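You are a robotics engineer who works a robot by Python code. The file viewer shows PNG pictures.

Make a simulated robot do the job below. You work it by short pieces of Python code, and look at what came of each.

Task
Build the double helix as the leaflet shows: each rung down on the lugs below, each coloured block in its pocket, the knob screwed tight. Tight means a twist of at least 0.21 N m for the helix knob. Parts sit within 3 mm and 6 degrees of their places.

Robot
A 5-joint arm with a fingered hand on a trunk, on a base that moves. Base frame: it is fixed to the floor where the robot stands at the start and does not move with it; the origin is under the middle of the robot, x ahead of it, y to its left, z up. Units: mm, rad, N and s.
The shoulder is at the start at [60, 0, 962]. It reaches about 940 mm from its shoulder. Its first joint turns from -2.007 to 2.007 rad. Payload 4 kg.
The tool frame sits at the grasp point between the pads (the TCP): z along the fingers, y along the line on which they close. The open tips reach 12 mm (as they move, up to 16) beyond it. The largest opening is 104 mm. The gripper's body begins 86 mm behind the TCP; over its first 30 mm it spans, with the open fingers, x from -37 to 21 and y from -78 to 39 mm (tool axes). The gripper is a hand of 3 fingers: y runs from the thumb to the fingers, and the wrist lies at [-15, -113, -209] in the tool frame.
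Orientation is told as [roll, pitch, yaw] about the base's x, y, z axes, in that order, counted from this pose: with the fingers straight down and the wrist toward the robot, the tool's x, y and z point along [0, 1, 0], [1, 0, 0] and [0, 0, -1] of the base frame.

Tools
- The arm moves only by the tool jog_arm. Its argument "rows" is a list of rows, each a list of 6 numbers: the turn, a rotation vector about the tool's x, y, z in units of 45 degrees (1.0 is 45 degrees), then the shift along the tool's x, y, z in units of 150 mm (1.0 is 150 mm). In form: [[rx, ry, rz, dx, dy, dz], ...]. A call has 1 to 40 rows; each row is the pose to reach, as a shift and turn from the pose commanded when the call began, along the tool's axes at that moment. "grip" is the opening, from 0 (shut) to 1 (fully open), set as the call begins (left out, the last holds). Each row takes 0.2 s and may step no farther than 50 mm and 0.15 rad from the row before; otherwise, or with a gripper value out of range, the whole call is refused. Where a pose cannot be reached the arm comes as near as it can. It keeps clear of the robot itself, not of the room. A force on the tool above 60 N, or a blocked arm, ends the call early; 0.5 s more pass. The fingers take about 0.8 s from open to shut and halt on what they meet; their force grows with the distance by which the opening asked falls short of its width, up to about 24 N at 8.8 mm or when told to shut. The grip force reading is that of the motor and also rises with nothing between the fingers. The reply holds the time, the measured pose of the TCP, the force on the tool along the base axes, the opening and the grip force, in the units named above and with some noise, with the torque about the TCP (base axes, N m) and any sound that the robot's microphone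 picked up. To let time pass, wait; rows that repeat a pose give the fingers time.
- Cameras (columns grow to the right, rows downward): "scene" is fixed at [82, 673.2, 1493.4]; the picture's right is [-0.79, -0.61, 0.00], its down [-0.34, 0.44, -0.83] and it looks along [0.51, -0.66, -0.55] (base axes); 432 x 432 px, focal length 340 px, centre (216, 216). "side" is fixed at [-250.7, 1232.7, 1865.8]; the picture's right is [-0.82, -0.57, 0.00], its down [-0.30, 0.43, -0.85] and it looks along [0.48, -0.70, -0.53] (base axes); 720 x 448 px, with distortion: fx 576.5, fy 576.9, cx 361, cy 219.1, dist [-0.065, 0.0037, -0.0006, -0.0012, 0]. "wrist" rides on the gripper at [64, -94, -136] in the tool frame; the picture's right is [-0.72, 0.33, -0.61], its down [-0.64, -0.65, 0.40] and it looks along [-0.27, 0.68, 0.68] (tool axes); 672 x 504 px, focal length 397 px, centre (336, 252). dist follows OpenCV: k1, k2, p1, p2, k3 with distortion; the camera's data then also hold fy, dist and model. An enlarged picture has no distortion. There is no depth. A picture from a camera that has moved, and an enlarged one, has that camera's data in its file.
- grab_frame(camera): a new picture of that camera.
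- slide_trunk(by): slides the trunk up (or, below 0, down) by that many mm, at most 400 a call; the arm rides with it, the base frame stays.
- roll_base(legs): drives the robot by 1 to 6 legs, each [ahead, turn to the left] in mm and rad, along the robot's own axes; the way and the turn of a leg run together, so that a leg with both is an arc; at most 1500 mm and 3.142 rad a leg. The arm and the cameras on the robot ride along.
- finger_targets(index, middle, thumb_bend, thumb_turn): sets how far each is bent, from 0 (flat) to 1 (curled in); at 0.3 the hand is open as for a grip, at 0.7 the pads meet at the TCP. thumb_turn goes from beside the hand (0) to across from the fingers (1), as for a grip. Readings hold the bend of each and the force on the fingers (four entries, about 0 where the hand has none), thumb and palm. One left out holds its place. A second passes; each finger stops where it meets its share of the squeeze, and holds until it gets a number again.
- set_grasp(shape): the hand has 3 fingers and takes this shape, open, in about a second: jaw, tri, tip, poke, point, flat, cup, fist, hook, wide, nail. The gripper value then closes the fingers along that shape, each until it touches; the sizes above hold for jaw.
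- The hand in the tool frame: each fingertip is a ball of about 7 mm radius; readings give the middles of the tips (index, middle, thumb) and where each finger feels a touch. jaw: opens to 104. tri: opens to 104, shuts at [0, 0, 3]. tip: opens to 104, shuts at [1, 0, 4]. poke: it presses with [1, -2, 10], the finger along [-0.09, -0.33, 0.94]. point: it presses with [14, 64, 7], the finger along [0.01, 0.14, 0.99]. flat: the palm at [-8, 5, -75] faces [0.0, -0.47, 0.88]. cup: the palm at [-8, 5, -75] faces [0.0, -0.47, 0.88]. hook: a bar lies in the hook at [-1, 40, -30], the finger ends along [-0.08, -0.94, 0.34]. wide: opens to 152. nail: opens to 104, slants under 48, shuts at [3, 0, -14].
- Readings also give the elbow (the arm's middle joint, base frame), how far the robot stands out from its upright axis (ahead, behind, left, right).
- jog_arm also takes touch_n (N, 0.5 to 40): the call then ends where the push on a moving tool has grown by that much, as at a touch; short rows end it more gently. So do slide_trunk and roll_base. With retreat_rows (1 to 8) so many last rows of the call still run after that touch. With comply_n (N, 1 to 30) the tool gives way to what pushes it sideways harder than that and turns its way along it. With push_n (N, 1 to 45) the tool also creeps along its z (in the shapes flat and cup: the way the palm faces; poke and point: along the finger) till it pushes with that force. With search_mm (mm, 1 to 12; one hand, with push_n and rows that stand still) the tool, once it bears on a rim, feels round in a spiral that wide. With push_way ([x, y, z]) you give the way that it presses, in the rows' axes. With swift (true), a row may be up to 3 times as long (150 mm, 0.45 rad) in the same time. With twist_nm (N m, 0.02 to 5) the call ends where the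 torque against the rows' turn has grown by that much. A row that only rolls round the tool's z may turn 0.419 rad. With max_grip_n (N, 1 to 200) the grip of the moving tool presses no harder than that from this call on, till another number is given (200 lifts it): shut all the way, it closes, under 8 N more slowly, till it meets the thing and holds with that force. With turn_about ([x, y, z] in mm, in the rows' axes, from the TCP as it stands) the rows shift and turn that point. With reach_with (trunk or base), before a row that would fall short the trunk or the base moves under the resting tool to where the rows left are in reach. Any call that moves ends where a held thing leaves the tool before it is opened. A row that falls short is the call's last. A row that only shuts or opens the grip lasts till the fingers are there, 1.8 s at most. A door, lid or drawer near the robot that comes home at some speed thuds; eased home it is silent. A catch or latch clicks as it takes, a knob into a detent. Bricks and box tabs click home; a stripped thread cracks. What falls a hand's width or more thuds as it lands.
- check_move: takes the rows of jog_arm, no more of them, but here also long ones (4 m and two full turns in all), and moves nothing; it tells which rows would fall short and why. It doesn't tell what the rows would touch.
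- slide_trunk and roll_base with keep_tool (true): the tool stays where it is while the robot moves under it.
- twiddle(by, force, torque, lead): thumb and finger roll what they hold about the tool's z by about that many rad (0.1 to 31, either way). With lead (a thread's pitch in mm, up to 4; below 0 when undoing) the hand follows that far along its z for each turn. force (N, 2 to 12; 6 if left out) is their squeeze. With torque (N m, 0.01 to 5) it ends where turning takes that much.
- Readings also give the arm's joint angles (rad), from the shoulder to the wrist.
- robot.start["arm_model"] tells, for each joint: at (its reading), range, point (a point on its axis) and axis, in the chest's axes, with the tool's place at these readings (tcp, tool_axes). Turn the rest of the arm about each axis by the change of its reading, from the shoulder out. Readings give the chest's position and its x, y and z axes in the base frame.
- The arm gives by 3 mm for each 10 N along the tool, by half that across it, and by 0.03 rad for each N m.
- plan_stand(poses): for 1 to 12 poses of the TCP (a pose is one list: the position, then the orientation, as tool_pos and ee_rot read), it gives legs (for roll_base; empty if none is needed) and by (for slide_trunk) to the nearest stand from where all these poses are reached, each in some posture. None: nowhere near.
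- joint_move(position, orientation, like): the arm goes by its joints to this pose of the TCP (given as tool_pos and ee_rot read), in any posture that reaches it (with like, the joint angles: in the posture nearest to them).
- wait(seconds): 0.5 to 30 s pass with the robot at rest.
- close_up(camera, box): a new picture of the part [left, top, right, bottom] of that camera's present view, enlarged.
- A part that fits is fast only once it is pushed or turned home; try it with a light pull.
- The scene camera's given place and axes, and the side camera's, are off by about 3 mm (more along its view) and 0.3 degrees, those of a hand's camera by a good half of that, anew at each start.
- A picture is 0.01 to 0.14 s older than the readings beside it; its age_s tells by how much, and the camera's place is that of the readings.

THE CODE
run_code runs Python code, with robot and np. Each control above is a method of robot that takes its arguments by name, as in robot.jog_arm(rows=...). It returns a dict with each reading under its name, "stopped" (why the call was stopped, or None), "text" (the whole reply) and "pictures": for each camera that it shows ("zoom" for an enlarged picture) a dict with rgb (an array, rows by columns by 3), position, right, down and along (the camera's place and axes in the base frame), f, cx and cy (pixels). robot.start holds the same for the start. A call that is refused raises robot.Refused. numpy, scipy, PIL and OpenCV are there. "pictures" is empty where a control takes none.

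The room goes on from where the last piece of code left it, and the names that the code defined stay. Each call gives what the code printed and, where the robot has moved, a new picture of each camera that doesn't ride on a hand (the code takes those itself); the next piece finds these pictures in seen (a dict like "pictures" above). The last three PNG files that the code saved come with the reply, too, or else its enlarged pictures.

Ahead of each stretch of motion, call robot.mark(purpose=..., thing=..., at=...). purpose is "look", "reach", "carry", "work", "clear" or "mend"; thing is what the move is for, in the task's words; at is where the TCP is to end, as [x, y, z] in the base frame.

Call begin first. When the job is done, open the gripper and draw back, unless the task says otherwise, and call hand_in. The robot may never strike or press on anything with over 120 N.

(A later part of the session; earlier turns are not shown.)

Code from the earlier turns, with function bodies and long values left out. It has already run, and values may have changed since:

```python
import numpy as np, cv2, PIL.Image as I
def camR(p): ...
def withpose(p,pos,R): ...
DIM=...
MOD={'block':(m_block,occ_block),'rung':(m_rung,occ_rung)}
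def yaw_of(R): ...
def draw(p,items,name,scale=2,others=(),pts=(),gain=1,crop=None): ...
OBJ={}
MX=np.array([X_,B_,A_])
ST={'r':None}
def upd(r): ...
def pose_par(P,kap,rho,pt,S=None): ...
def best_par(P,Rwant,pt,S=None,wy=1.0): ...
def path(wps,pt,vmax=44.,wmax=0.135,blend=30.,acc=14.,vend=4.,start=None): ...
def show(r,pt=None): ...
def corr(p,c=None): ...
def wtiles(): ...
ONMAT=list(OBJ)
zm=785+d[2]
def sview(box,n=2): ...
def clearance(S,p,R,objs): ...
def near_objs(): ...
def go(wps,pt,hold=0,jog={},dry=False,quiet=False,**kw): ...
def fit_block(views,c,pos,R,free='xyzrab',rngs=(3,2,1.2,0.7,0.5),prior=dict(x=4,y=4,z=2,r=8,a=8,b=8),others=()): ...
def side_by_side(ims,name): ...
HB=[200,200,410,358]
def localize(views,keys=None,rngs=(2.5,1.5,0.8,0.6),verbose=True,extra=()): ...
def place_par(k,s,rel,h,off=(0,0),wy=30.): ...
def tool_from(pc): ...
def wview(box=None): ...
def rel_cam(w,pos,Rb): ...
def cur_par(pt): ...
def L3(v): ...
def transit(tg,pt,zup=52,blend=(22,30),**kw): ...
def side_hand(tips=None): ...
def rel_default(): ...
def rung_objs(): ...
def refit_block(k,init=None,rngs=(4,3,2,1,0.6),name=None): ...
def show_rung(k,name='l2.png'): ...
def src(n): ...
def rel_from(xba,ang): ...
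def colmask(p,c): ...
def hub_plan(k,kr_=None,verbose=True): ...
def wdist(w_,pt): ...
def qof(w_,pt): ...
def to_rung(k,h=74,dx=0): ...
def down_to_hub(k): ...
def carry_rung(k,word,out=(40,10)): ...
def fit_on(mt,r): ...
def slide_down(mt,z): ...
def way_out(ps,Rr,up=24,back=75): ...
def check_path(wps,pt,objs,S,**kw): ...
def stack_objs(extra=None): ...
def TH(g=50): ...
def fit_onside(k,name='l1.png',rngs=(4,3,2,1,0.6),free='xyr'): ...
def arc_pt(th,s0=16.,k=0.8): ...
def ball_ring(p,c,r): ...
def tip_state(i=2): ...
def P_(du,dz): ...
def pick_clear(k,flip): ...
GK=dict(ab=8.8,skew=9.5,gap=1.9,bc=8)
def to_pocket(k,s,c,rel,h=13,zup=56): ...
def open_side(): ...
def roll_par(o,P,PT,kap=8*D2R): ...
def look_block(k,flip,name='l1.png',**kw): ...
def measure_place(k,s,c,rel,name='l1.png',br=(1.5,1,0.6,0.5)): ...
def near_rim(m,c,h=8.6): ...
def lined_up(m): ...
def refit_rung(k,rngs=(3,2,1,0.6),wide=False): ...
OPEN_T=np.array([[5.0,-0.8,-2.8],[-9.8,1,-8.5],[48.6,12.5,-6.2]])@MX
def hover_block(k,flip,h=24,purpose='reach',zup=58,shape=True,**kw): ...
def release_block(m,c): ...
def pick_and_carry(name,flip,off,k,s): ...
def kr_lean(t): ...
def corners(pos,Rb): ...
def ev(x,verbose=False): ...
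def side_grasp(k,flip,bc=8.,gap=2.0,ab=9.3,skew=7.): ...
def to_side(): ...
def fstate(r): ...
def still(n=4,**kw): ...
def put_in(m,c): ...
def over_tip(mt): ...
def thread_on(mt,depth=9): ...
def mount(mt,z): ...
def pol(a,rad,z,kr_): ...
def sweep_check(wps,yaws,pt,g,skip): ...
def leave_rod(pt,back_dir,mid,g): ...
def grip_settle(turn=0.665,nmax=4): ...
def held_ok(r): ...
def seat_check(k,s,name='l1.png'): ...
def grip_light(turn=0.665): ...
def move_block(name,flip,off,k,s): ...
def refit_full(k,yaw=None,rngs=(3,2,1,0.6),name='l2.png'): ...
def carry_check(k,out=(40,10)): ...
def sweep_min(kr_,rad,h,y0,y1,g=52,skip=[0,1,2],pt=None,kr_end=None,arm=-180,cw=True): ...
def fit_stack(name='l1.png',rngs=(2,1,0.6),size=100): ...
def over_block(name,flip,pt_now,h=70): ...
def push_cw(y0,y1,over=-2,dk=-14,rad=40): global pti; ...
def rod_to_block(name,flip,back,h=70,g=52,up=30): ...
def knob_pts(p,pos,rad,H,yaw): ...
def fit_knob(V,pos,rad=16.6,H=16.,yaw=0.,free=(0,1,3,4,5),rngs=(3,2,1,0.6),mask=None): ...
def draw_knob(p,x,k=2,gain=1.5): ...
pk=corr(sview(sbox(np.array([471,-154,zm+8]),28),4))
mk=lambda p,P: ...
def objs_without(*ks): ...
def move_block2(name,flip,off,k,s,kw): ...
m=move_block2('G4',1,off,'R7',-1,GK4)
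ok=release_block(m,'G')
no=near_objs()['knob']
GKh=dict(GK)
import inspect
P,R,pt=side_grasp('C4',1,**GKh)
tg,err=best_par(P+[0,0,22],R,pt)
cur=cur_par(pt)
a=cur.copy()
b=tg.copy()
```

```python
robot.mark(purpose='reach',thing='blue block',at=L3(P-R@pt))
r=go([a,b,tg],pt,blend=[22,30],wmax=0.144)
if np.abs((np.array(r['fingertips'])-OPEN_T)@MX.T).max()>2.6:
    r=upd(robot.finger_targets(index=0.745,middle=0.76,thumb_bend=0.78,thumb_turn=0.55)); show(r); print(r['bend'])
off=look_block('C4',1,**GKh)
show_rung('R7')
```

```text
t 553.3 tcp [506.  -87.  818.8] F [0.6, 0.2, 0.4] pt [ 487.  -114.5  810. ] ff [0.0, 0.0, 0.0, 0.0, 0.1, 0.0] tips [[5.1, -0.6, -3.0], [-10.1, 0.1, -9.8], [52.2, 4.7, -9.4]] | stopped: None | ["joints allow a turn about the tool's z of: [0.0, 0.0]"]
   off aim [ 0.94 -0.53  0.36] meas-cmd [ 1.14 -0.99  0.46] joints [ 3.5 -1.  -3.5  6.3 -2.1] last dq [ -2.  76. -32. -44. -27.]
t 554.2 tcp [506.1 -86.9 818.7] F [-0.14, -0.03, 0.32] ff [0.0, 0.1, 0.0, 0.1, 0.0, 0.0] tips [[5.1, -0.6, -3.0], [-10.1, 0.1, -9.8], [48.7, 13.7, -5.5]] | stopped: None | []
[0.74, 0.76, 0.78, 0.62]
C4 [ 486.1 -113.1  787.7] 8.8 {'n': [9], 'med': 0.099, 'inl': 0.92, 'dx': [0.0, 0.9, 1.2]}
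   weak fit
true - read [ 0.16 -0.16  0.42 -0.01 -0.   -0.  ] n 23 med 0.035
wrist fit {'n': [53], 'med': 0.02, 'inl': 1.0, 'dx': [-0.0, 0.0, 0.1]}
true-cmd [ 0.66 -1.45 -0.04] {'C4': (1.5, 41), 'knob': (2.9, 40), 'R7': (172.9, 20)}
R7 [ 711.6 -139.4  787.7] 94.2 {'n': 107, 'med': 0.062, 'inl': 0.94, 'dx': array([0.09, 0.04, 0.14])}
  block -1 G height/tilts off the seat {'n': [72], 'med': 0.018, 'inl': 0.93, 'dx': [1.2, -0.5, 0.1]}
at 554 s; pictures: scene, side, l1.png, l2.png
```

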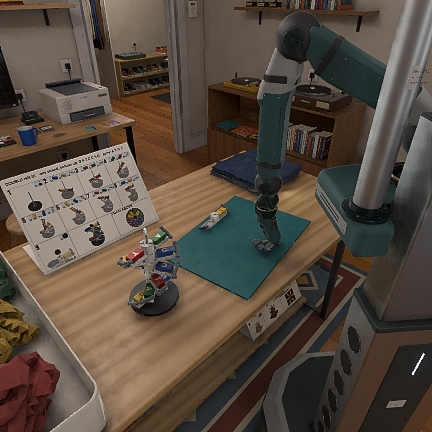

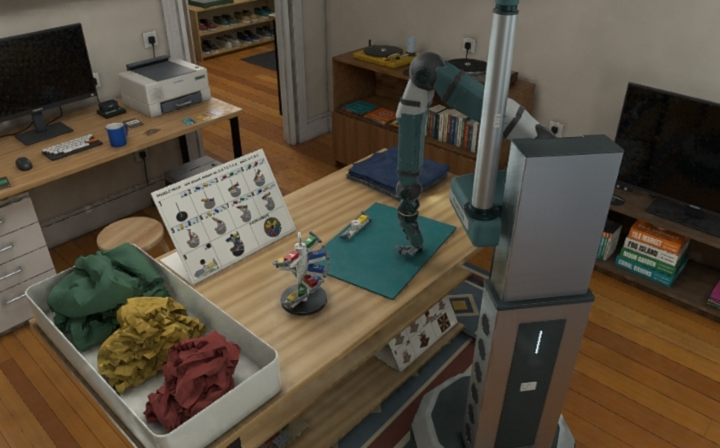

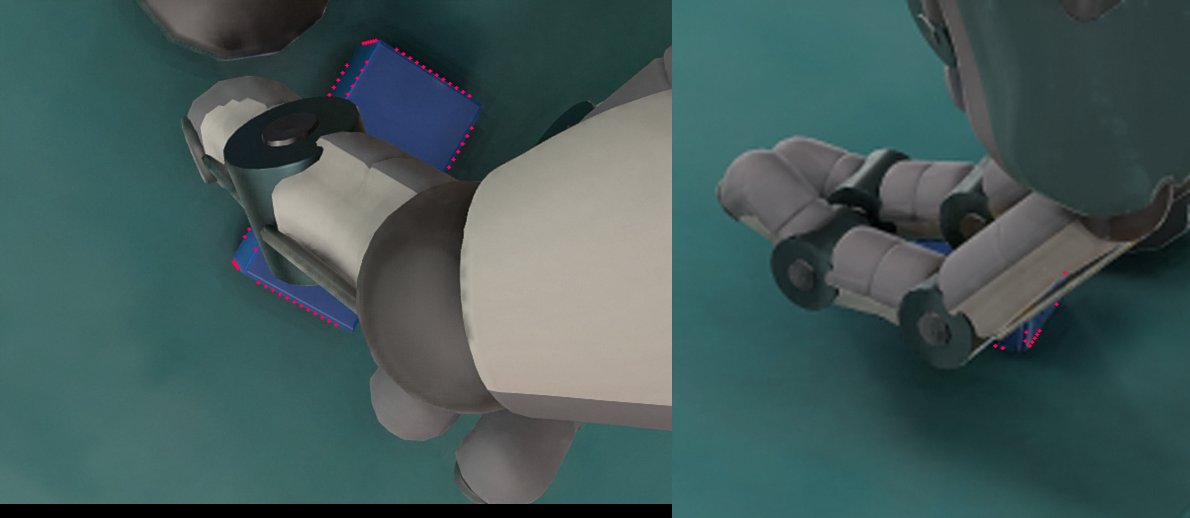

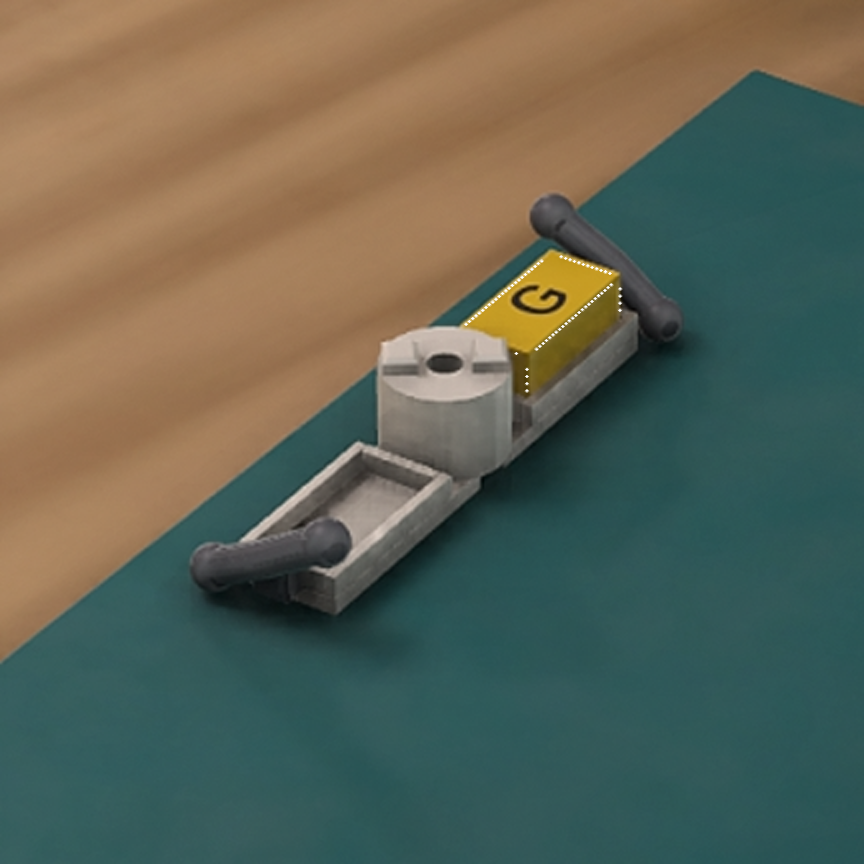

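```python
T_=wtiles(); x_,pcs=localize(T_,verbose=True)
wk=wview([160,70,390,242]); wk=withpose(corr(wk),pcs[0]['position'],camR(pcs[0]))
res_=[fit_knob([wk,pk],np.array([472,-155,zm]),rad=16.3,H=15.5,yaw=y,mask=lambda p,P:(mk(p,P) if p is pk else np.ones(len(P),bool))) for y in (0,8,15,22)]
for x,n,md in res_: print(x.round(2),n,round(md,3))
KN=min(res_,key=lambda t:t[2])[0]
side_by_side([draw_knob(wk,KN,1,1.8),draw_knob(pk,KN,1.17)],'l1.png')
```

```text
true - read [ 0.12 -0.15  0.38 -0.01 -0.   -0.  ] n 23 med 0.036
[ 470.53 -151.78  787.67   15.9    17.61    3.46] 80 0.066
[ 470.53 -151.79  787.67   15.89   17.61    3.39] 80 0.065
[ 470.54 -151.72  787.67   15.87   17.64    9.24] 82 0.123
[ 470.48 -151.66  787.67   15.89   17.78   21.28] 78 0.113
at 554 s; pictures: l1.png
```

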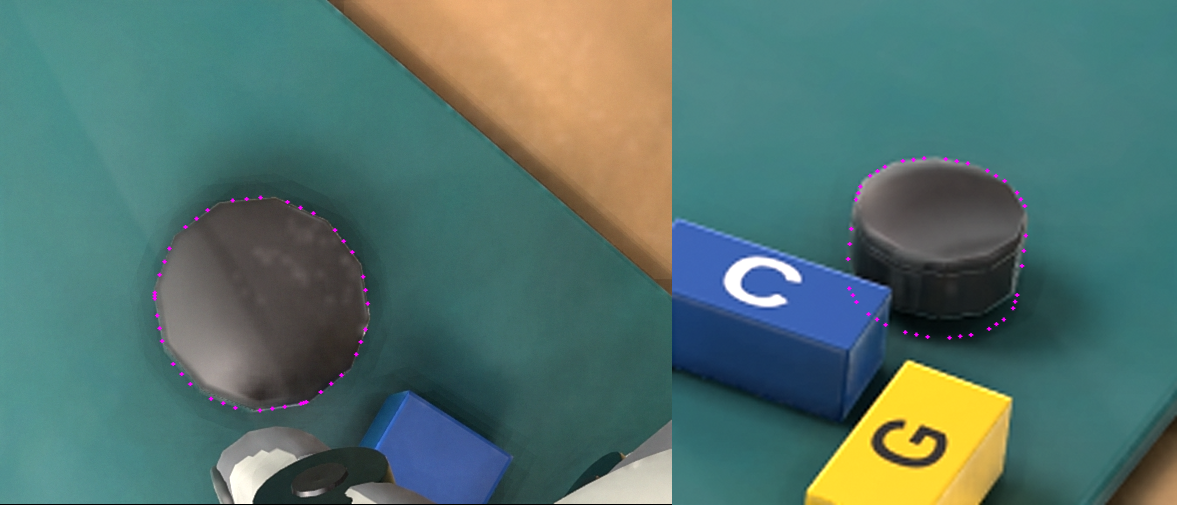

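```python
res_=[fit_knob([wk,pk],np.array([470.5,-151.8,zm+4]),rad=15.8,H=13.5,yaw=y,free=(0,1,2,3,4,5),rngs=(2,1,0.6,0.5),mask=lambda p,P:(mk(p,P) if p is pk else np.ones(len(P),bool))) for y in (0,4,8,15,22)]
for x,n,md in res_: print(x.round(2),n,round(md,3))
KN=min(res_,key=lambda t:t[2])[0]
side_by_side([draw_knob(wk,KN,1,1.8),draw_knob(pk,KN,1.17)],'l1.png')
no=near_objs()['knob']; no[1][:2]=KN[:2]
print(MOD['knob'][1](DIM) if 'knob' in MOD else None)
print(OBJ['C4'][1],yaw_of(OBJ['C4'][2]))
for bc in (11,12,14,16,18,20,22):
    kw=dict(GK); kw.update(bc=bc,gap=2.6); P,R,pt=side_grasp('C4',1,**kw); S=side_hand(); Sw=S[:,:3]@R.T+P-R@pt
    print(bc,clearance(S,P-R@pt,R,rung_objs()),'own %.1f'%(np.linalg.norm(Sw[40,:2]-KN[:2])-KN[3]-S[40,3]))
```

```text
[ 470.58 -151.82  792.04   15.91   13.19    3.39] 84 0.047
[ 470.57 -151.81  792.06   15.91   13.18    3.25] 84 0.049
[ 470.57 -151.81  792.06   15.91   13.18    3.24] 84 0.05
[ 470.5  -151.7   792.08   15.93   13.32   13.45] 83 0.118
[ 470.6  -151.77  792.05   15.95   13.19   32.72] 81 0.036
[('cyl', 16.3, 0, 16.0)]
[ 486.0236662  -113.95240572  787.67464183] 7.661226649865552
11 {'knob': (-3.8, 40), 'C4': (1.4, 41)} own -3.5
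12 {'knob': (-3.1, 40), 'C4': (1.4, 41), 'R7': (178.8, 20)} own -2.7
14 {'knob': (-1.6, 40), 'C4': (1.4, 41), 'R7': (176.8, 20)} own -1.2
16 {'knob': (0.0, 40), 'C4': (1.4, 41), 'R7': (174.8, 20)} own 0.4
18 {'C4': (1.4, 41), 'knob': (1.7, 40), 'R7': (172.8, 20)} own 2.0
20 {'C4': (1.4, 41), 'knob': (3.3, 40), 'R7': (170.8, 20)} own 3.7
22 {'C4': (1.4, 41), 'knob': (5.1, 40), 'R7': (168.8, 20)} own 5.4
at 554 s; pictures: l1.png
```

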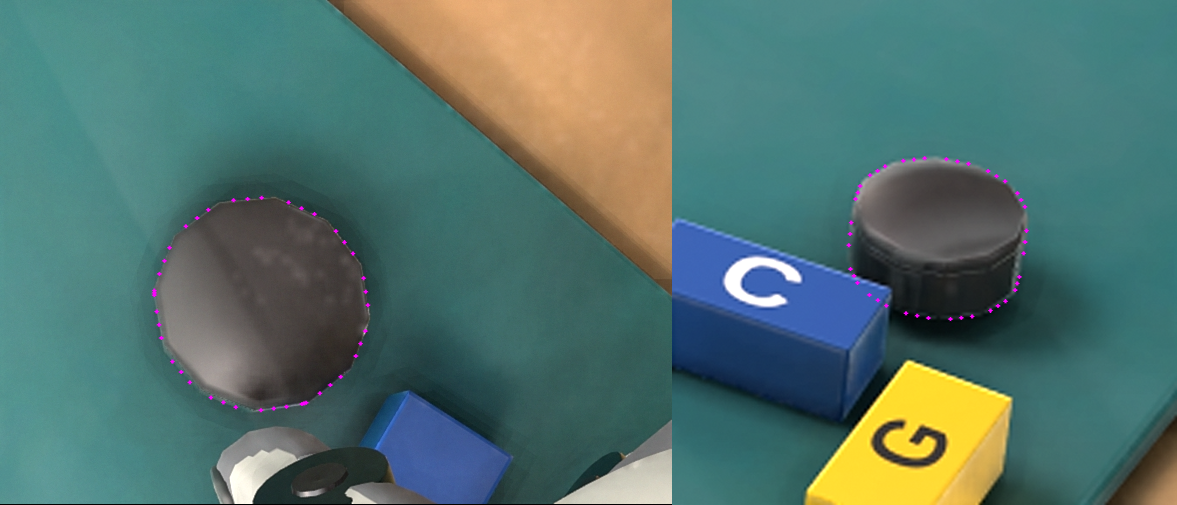

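```python
for b in (13,15):
    rel=rel_default(); v=MX@rel[0]; v[1]=b; rel=(MX.T@v,rel[1]); t_,e=place_par('R7',1,rel,2); p,R,_=pose_par(t_[:3],t_[3],t_[4],rel[0])
    T=np.array([[5.5,-1,-3],[-9.8,1,-8],[51,12,-8]])@MX; S=side_hand(T); print(b,v.round(1),[clearance(S[i],p,R,{'R7':OBJ['R7']})['R7'][0] for i in (slice(0,5),slice(5,12),slice(12,20),slice(20,40),slice(40,52))])
kw=dict(GK); kw.update(bc=16.2,gap=2.6); P,R,pt=side_grasp('C4',1,**kw); tg,_=best_par(P-off*[0.8,0.8,0.5],R,pt)
ax=OBJ['C4'][2][:,0]*np.sign(OBJ['C4'][2][0,0])
v1=tg.copy(); v1[:3]+=ax*4.5+[0,0,15]; v2=tg.copy(); v2[:3]+=ax*4.5+[0,0,1]
print(check_path([v1,v2,tg],pt,rung_objs(),side_hand(),blend=[4,2.5]))
r=go([v1,v2,tg],pt,blend=[4,2.5],vmax=8,vend=2,jog=dict(touch_n=3))
okg=(not r['stopped']) and grip_light(); print(okg)
w=corr(wview(HB)); tp,R=tool_from(w); wk2=wview([160,70,390,242])
side_by_side([draw(w,[],None,1,gain=1.5),draw_knob(corr(wk2),KN,1,1.8)],'l1.png')
```

```text
13 [24.  13.   9.3] [2.1, 3.8, 9.5, 15.7, 10.9]
15 [24.  15.   9.3] [2.0, 3.7, 10.2, 15.2, 11.1]
{'C4': (0.2, 41, 3, 4), 'knob': (0.6, 40, 3, 4), 'R7': (170.5, 20, 1, 4)}
t 555.6 tcp [503.4 -85.5 795.7] F [-0.6, 0.1, 0.2] pt [ 486.2 -112.9  786.9] ff [0.0, 0.0, 0.1, 0.0, 0.0, 0.0] tips [[5.1, -0.6, -3.0], [-10.1, 0.1, -9.8], [48.7, 13.7, -5.5]] | stopped: None | ["joints allow a turn about the tool's z of: [0.0, 0.0]"]
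   off aim [ 0.71 -0.08 -0.76] meas-cmd [ 0.71 -0.02 -0.72] joints [ 0.4  2.4 -4.8  3.8  3.2] last dq [ -1.  28.  -4. -24.   0.]
  t 556.8 [0.74, 0.76, 0.77, 0.7] ff 2.3 2.4 idx [ 5.9 -1.3 -4. ] th [43.   8.3 -5.2] touch [[15.6, 16.6, -4.6], [34.1, 8.9, -9.0]]
True
at 557 s; pictures: scene, side, l1.png
```

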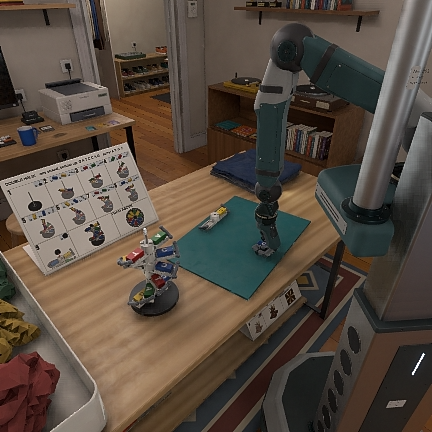

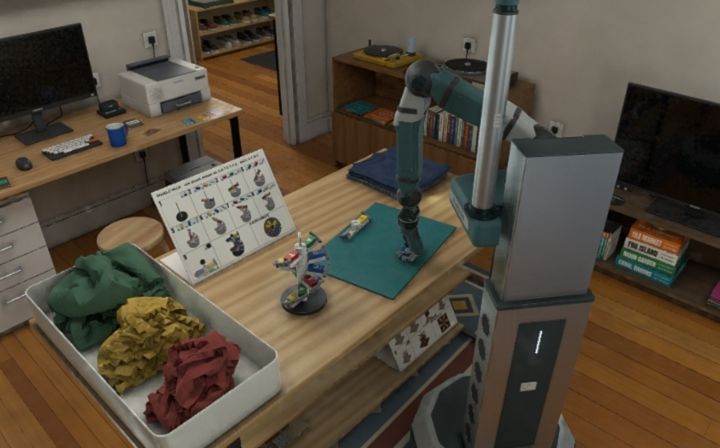

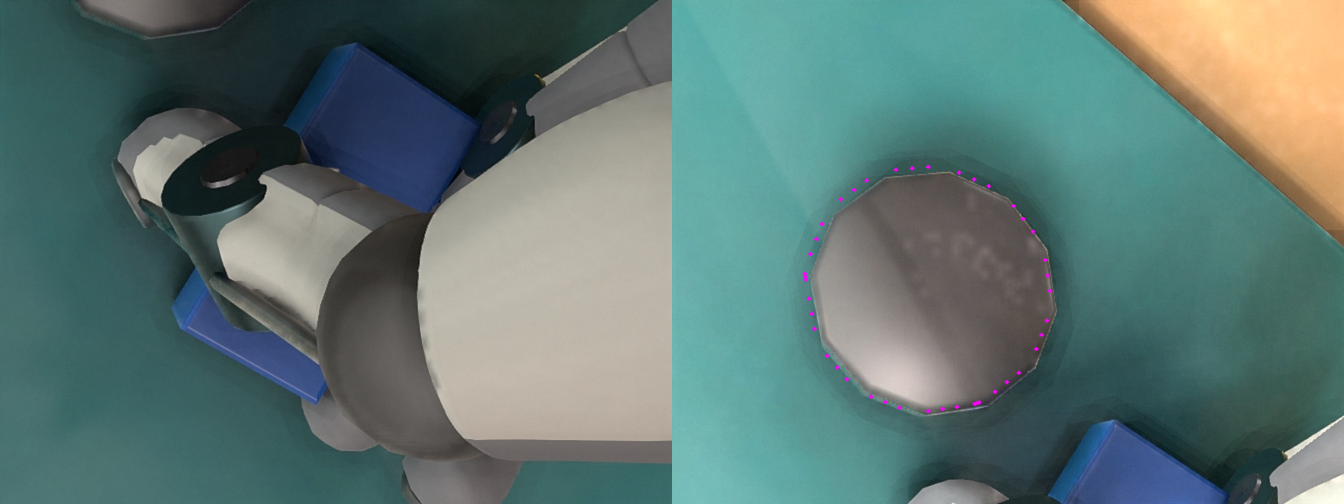

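```python
rel=rel_default(); best=None
for b in (12,14,16):
    v=MX@rel[0]; v[1]=b; pos,Rb,inf=fit_block([w],'C',tp+R@(MX.T@v),R@rel[1],free='xyr'); r2=rel_cam(w,pos,Rb); print(b,(MX@r2[0]).round(1),inf)
    if inf['n'] and (best is None or inf['n'][0]*inf['inl']>best[0]): best=(inf['n'][0]*inf['inl'],r2,pos,Rb)
assert best[0]>35
rel=(best[1][0]+MX.T@np.array([0,-0.5,0]),best[1][1]); ONMAT.remove('C4')
hv,e=place_par('R7',1,rel,6+7); print('tilt left',e.round(1),'rho',np.degrees(hv[4]).round())
robot.mark(purpose='carry',thing='blue block',at=L3(pose_par(hv[:3],hv[3],hv[4],rel[0])[0]-[0,0,12]))
r=transit(hv,rel[0],zup=56,blend=(22,22))
m=measure_place('R7',1,'C',rel,br=(3,2,1.2,0.7,0.5)); fstate(ST['r'])
```

```text
12 [24.4 14.4  9.3] {'n': [60], 'med': 0.132, 'inl': 0.76, 'dx': [-2.4, -0.3, 0.1]}
14 [24.3 14.4  9.3] {'n': [60], 'med': 0.077, 'inl': 0.84, 'dx': [-0.4, -0.3, -0.0]}
16 [24.3 14.4  9.3] {'n': [60], 'med': 0.081, 'inl': 0.89, 'dx': [1.6, -0.4, -0.1]}
tilt left [0.1 0.  0. ] rho -81.0
t 560.8 tcp [ 731.6 -114.2  814.2] F [-0.4, 0.2, 0.5] pt [708.7 -98.7 803.9] ff [2.3, 0.0, 0.0, 0.0, 2.2, 0.1] tips [[5.9, -1.3, -4.0], [-10.1, 0.1, -9.8], [43.0, 8.3, -5.2]] | stopped: None | ['touch: [[14.4, 10.1, -12.3], -, [34.3, 2.2, -13.0]]', "joints allow a turn about the tool's z of: [0.0, -0.349]"]
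   off aim [ 0.18 -0.71 -1.25] meas-cmd [-0.12 -1.16 -1.31] joints [ 2.   1.2  2.  -5.4  0.2] last dq [  0.  63. -51. -12.   4.]
block in pocket frame: along 0.49 across -0.95 up 13.93 yaw -0.5 roll -6.1 pitch -1.6 | hand [23.6 14.2  8.4] [7.7 3.5 1.7] {'n': [53, 80], 'med': 0.087, 'inl': 0.99, 'dx': [-0.2, -0.1, 0.8, -0.1, -0.5, 1.1]} | rung [ 0.07 -0.04  0.01] 83 0.88
  t 560.8 [0.74, 0.76, 0.77, 0.69] ff 2.3 2.2 idx [ 5.9 -1.3 -4. ] th [43.   8.3 -5.2] touch [[14.4, 15.5, -3.7], [34.3, 9.6, -9.1]]
at 561 s; pictures: scene, side, l1.png
```

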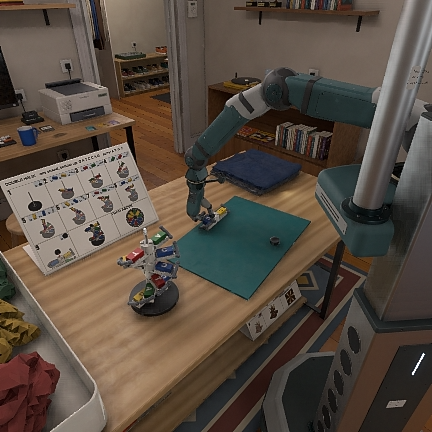

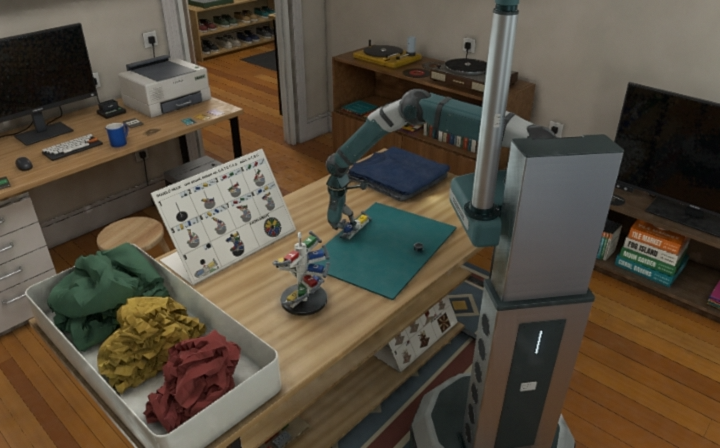

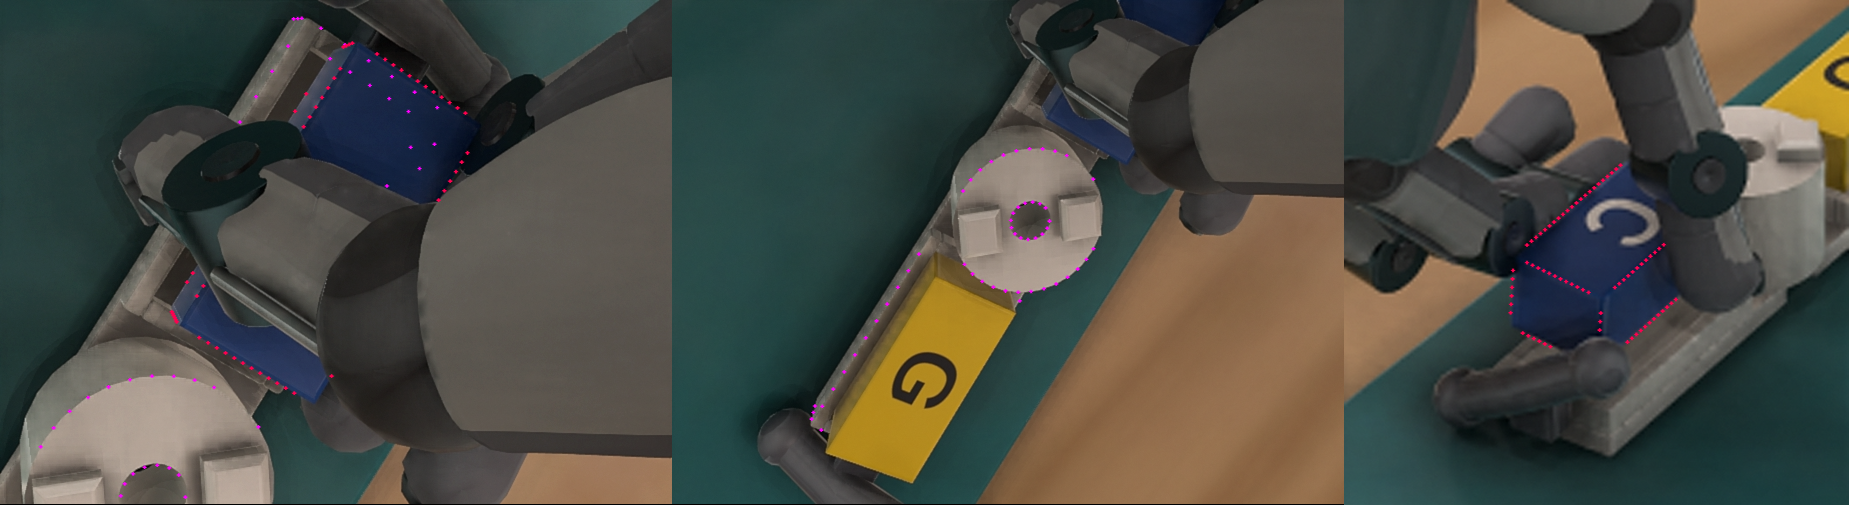

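```python
print(ST['r']['joint angles'])
m=put_in(m,'C'); fstate(ST['r'])
```

```text
[-0.934, 1.325, 0.0, 1.096, 0.0, 0.675, -1.408]
t 561.7 tcp [ 730.1 -113.8  807.9] F [0.0, -0.7, -0.7] pt [706.9 -98.3 800.8] ff [2.1, 0.1, 0.1, 0.0, 2.2, 0.0] tips [[5.9, -1.3, -4.0], [-10.1, 0.1, -9.8], [43.0, 8.3, -5.2]] | stopped: None | ['touch: [[14.7, 9.9, -13.4], -, [34.0, 1.7, -13.3]]', "joints allow a turn about the tool's z of: [0.0, -0.349]"]
   off aim [-1.69 -0.44 -0.01] meas-cmd [-1.66 -0.5   0.02] joints [ 0.6 -6.2 13.5 -7.1  0. ] last dq [   1.  108. -207.  208.   -7.]
block in pocket frame: along 0.54 across 0.83 up 9.16 yaw 1.4 roll 2.4 pitch -0.1 | hand [23.8 14.5  8.3] [9.  1.2 0. ] {'n': [57, 70], 'med': 0.104, 'inl': 0.93, 'dx': [0.1, 0.1, 0.1, 0.4, 0.9, -2.5]} | rung [-0.   -0.03 -0.02] 57 1.0
t 562.3 tcp [ 731.7 -114.5  806.7] F [0.8, 0.4, -0.2] pt [708.6 -98.2 799.7] ff [2.1, 0.1, 0.0, 0.0, 2.3, 0.0] tips [[5.9, -1.3, -4.0], [-10.1, 0.1, -9.8], [43.0, 8.3, -5.2]] | stopped: None | ['touch: [[14.9, 9.7, -12.8], -, [34.1, 1.6, -13.1]]', "joints allow a turn about the tool's z of: [0.0, -0.349]"]
   off aim [-0.61 -0.23 -0.17] meas-cmd [-0.52 -0.21 -0.24] joints [ 0.1  1.3 -1.5  2.8 -2.6] last dq [  3.  11. -21.   9.  21.]
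block in pocket frame: along 0.42 across -0.06 up 8.23 yaw 0.3 roll 1.8 pitch -0.1 | hand [23.8 14.6  8.1] [9.1 1.9 0. ] {'n': [50, 70], 'med': 0.107, 'inl': 0.96, 'dx': [0.1, -0.0, 0.3, 0.6, 1.1, -0.2]} | rung [-0.    0.07  0.01] 67 1.0
release height 1.8
t 563.5 tcp [ 732.2 -114.7  801.4] F [-0.5, 1.0, 0.8] pt [709.4 -98.1 794.7] ff [3.1, 0.0, 0.0, 0.1, 2.5, 0.0] tips [[5.4, -1.6, -5.1], [-10.1, 0.1, -9.8], [43.0, 8.3, -5.2]] | stopped: None | ['touch: [[14.1, 9.8, -12.6], -, [33.8, 2.5, -12.9]]', "joints allow a turn about the tool's z of: [0.0, -0.175]"]
   off aim [0.18 0.22 0.84] meas-cmd [0.28 0.09 0.75] joints [-0.  -0.9 -0.6  1.6  1.4] last dq [-0.  9. -9. -0.  0.]
block in pocket frame: along 0.78 across 0.73 up 2.70 yaw 0.6 roll 2.2 pitch -1.1 | hand [24.3 14.8  7.7] [9.4 1.4 1.1] {'n': [39, 48], 'med': 0.069, 'inl': 0.96, 'dx': [-0.2, 0.6, 0.4, -0.2, 0.2, 1.0]} | rung [-0.3  -0.82 -0.42] 69 1.0
  t 563.5 [0.75, 0.76, 0.77, 0.69] ff 3.1 2.5 idx [ 5.4 -1.6 -5.1] th [43.   8.3 -5.2] touch [[14.1, 15.4, -4.2], [33.8, 9.8, -8.8]]
at 564 s; pictures: scene, side, l1.png
```

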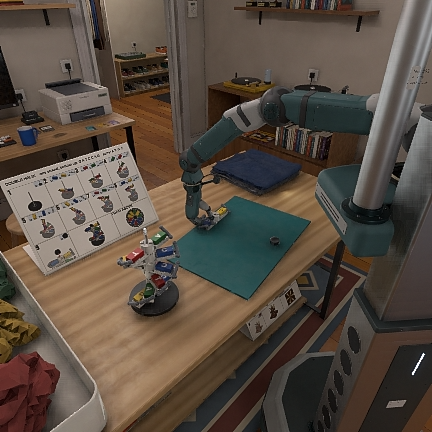

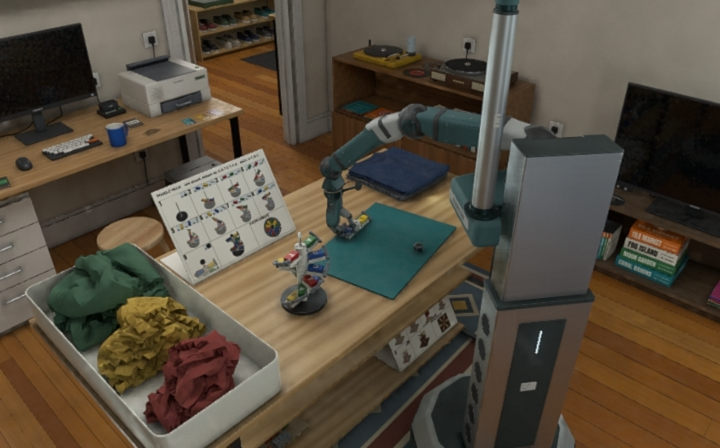

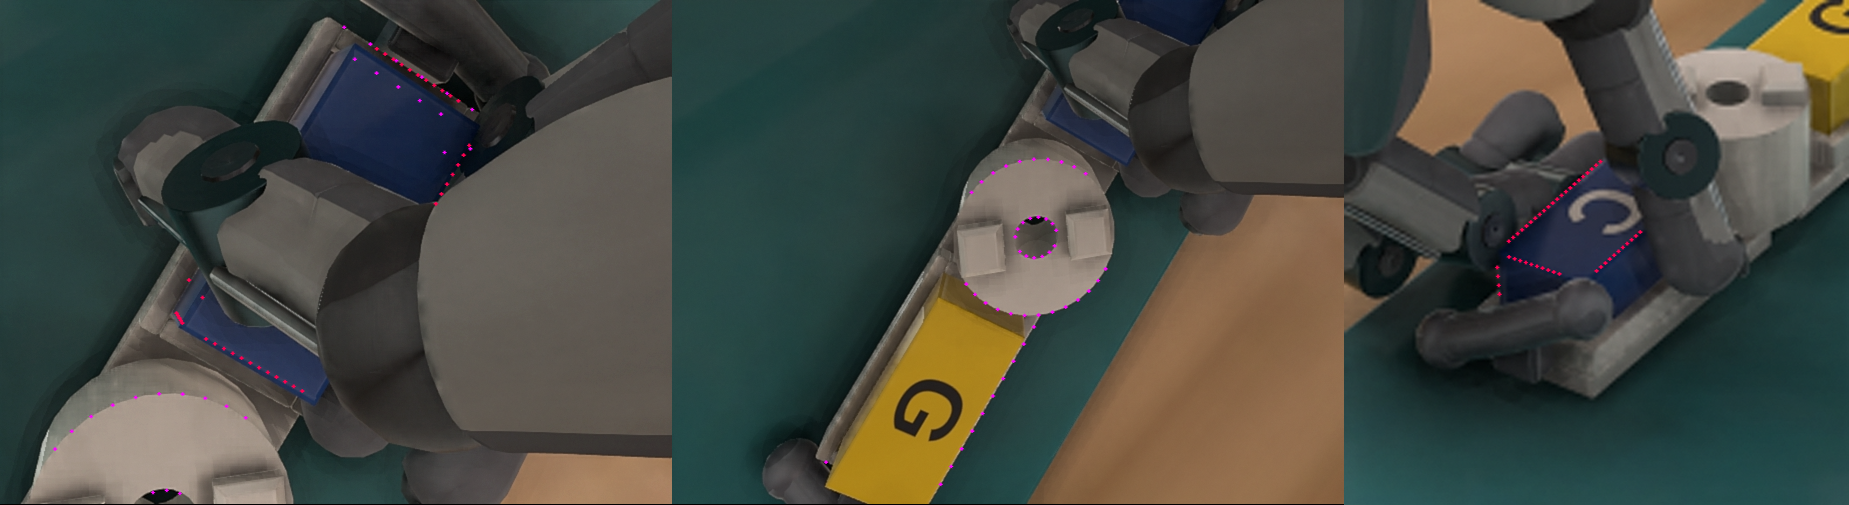

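```python
ok=release_block(m,'C'); print(ok)
if ok:
    P,p,R=hub_plan('R7')
    robot.mark(purpose='reach',thing='seventh rung',at=L3(p))
    r=to_rung('R7')
    refit_full('R7')
    a=seat_check('R7',-1); b=seat_check('R7',1); side_by_side([a,b],'l1.png')
    P,p,R=hub_plan('R7')
```

```text
t 564.8 tcp [ 731.7 -115.3  803.3] F [0.21, -0.49, 4.14] ff [5.5, 0.0, 0.1, 0.0, 0.1, 0.1] tips [[6.6, -1.2, -2.0], [-10.1, 0.1, -9.8], [57.0, 11.2, -11.2]] | stopped: None | ['touch: [[10.1, 4.1, 1.7], -, -]']
[0.74, 0.76, 0.75, 0.55]
True
R7 closing line azimuth -37.5 (rung 93.8) lands at 133.3 {'R7b1': (4.9, 18), 'R7': (5.9, 18), 'R7b-1': (6.1, 1)}
t 569.9 tcp [ 710.9 -141.6  865.3] F [-0.7, -0.4, -0.5] pt [ 711.8 -139.9  862.6] ff [0.0, 0.0, 0.1, 0.0, 0.0, 0.1] tips [[5.4, -0.5, -1.6], [-10.1, 0.1, -9.8], [51.0, 7.1, -9.3]] | stopped: None | ["joints allow a turn about the tool's z of: [0.0, 0.0]"]
   off aim [0.51 0.34 0.92] meas-cmd [0.42 0.61 0.74] joints [-1.1 -1.2  0.5 -1.5 -0.8] last dq [  3.   9.  13. -46.  59.]
R7 [ 710.07 -139.78  787.67] yaw 94.3 n 192 med 0.13
{'n': 74, 'med': 0.074, 'inl': 0.88, 'dx': array([-0.05, -0.02,  0.09])} in pocket [ 0.11 -0.19  1.29] {'n': [72], 'med': 0.035, 'inl': 0.97, 'dx': [0.1, 0.1, 1.3, 0.3, -0.5, -0.3]}
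{'n': 66, 'med': 0.046, 'inl': 0.91, 'dx': array([-0.11, -0.04, -0.07])} in pocket [-0.23  0.43  1.02] {'n': [79], 'med': 0.035, 'inl': 0.96, 'dx': [-0.1, -0.3, 1.0, 0.5, 1.3, -0.3]}
R7 closing line azimuth -37.5 (rung 94.3) lands at 133.8 {'R7b1': (4.7, 18), 'R7': (5.7, 18), 'R7b-1': (5.9, 1)}
at 570 s; pictures: scene, side, l2.png, l1.png
```

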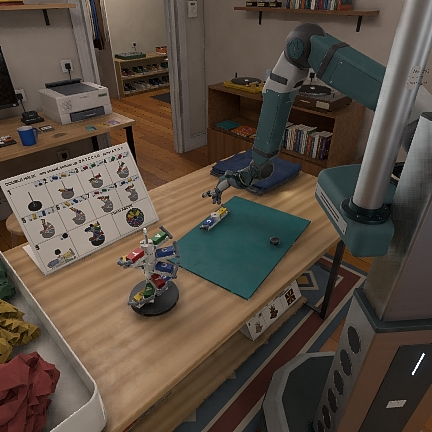

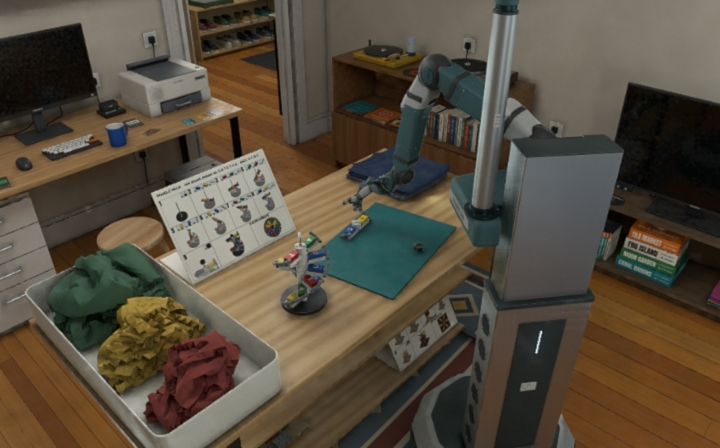

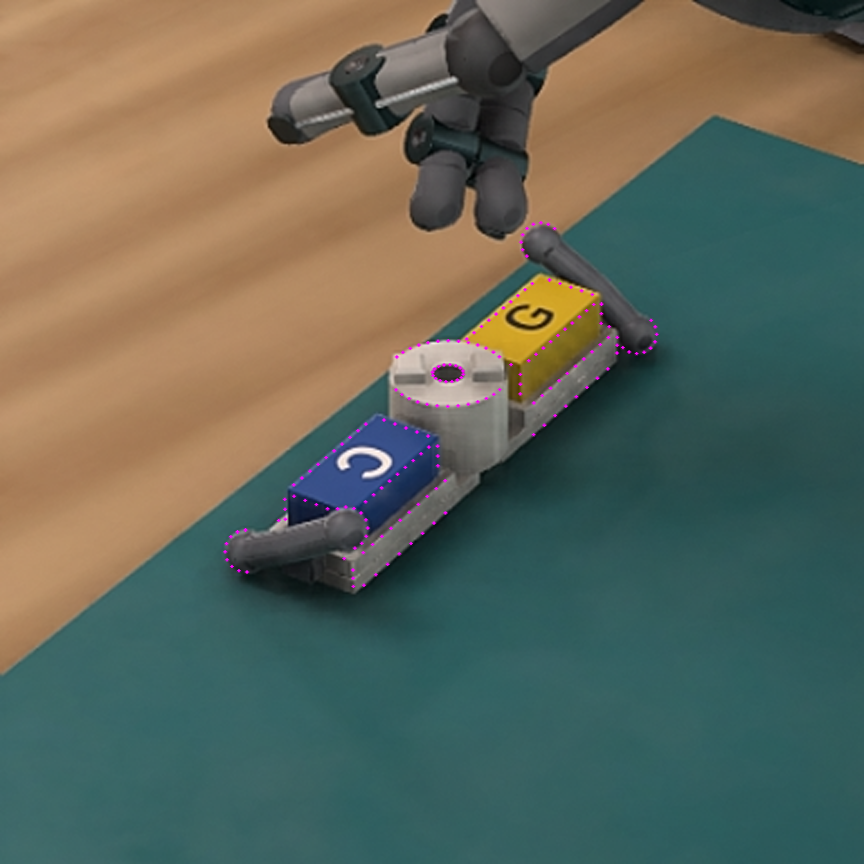

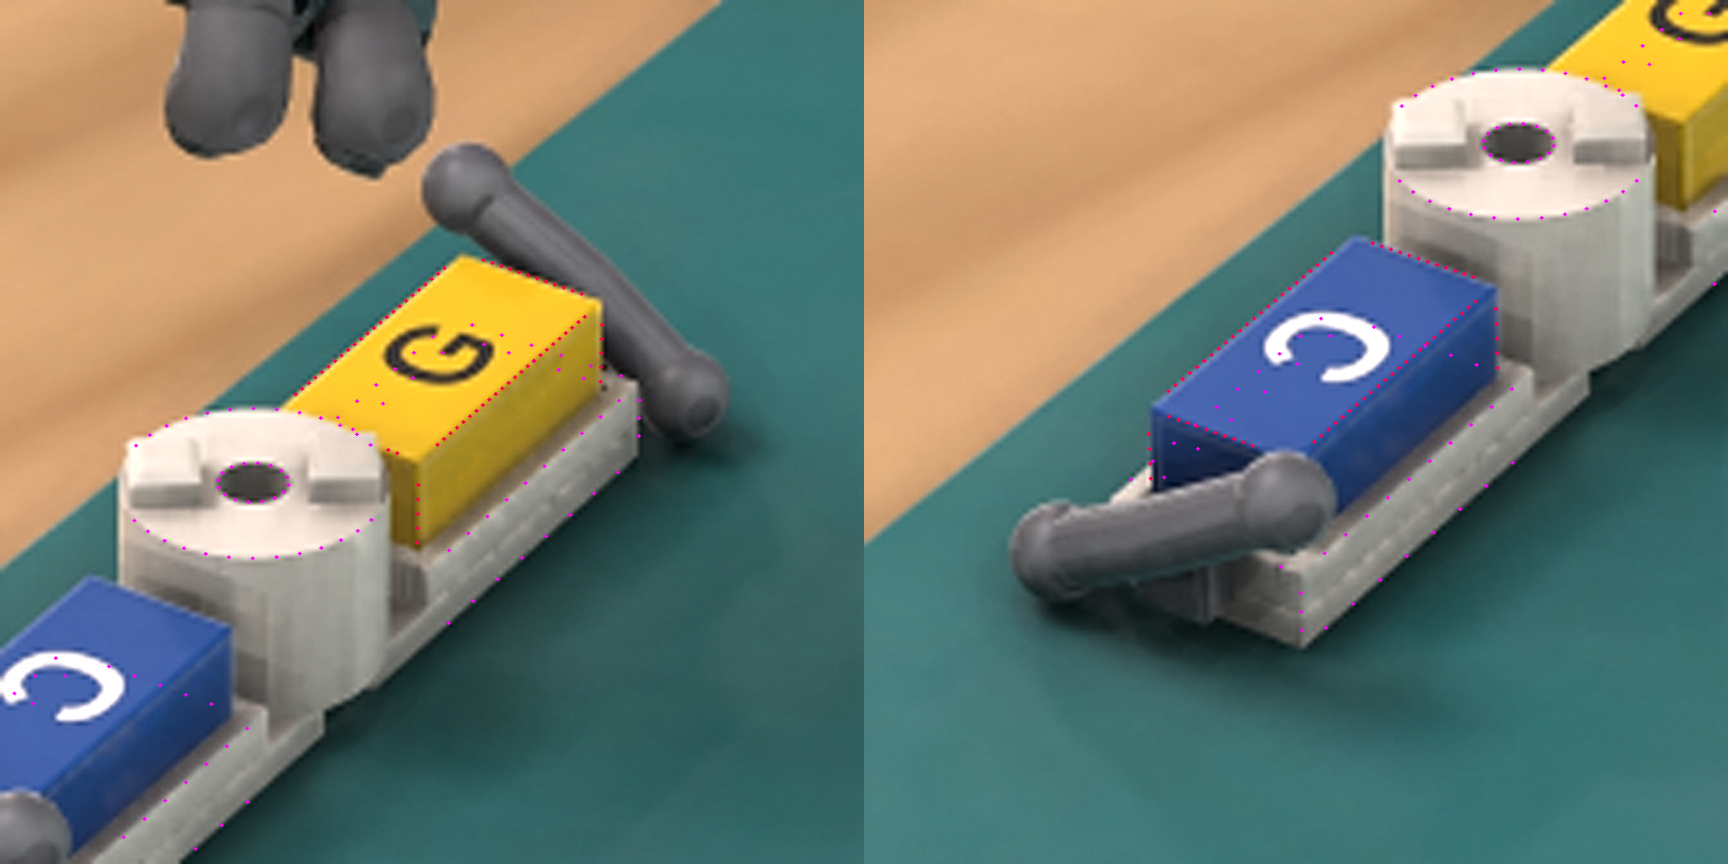

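```python
a=sview([0,140,140,280],3); b=sview([85,200,155,270],3); c=sview([35,225,115,305],3)
I.fromarray(draw(a,[],None,3,gain=1.2)).save('l1.png')
side_by_side([draw(b,[],None,2,gain=1.2),draw(c,[],None,2,gain=1.2)],'l2.png')
```

```text
at 570 s; pictures: l1.png, l2.png
```

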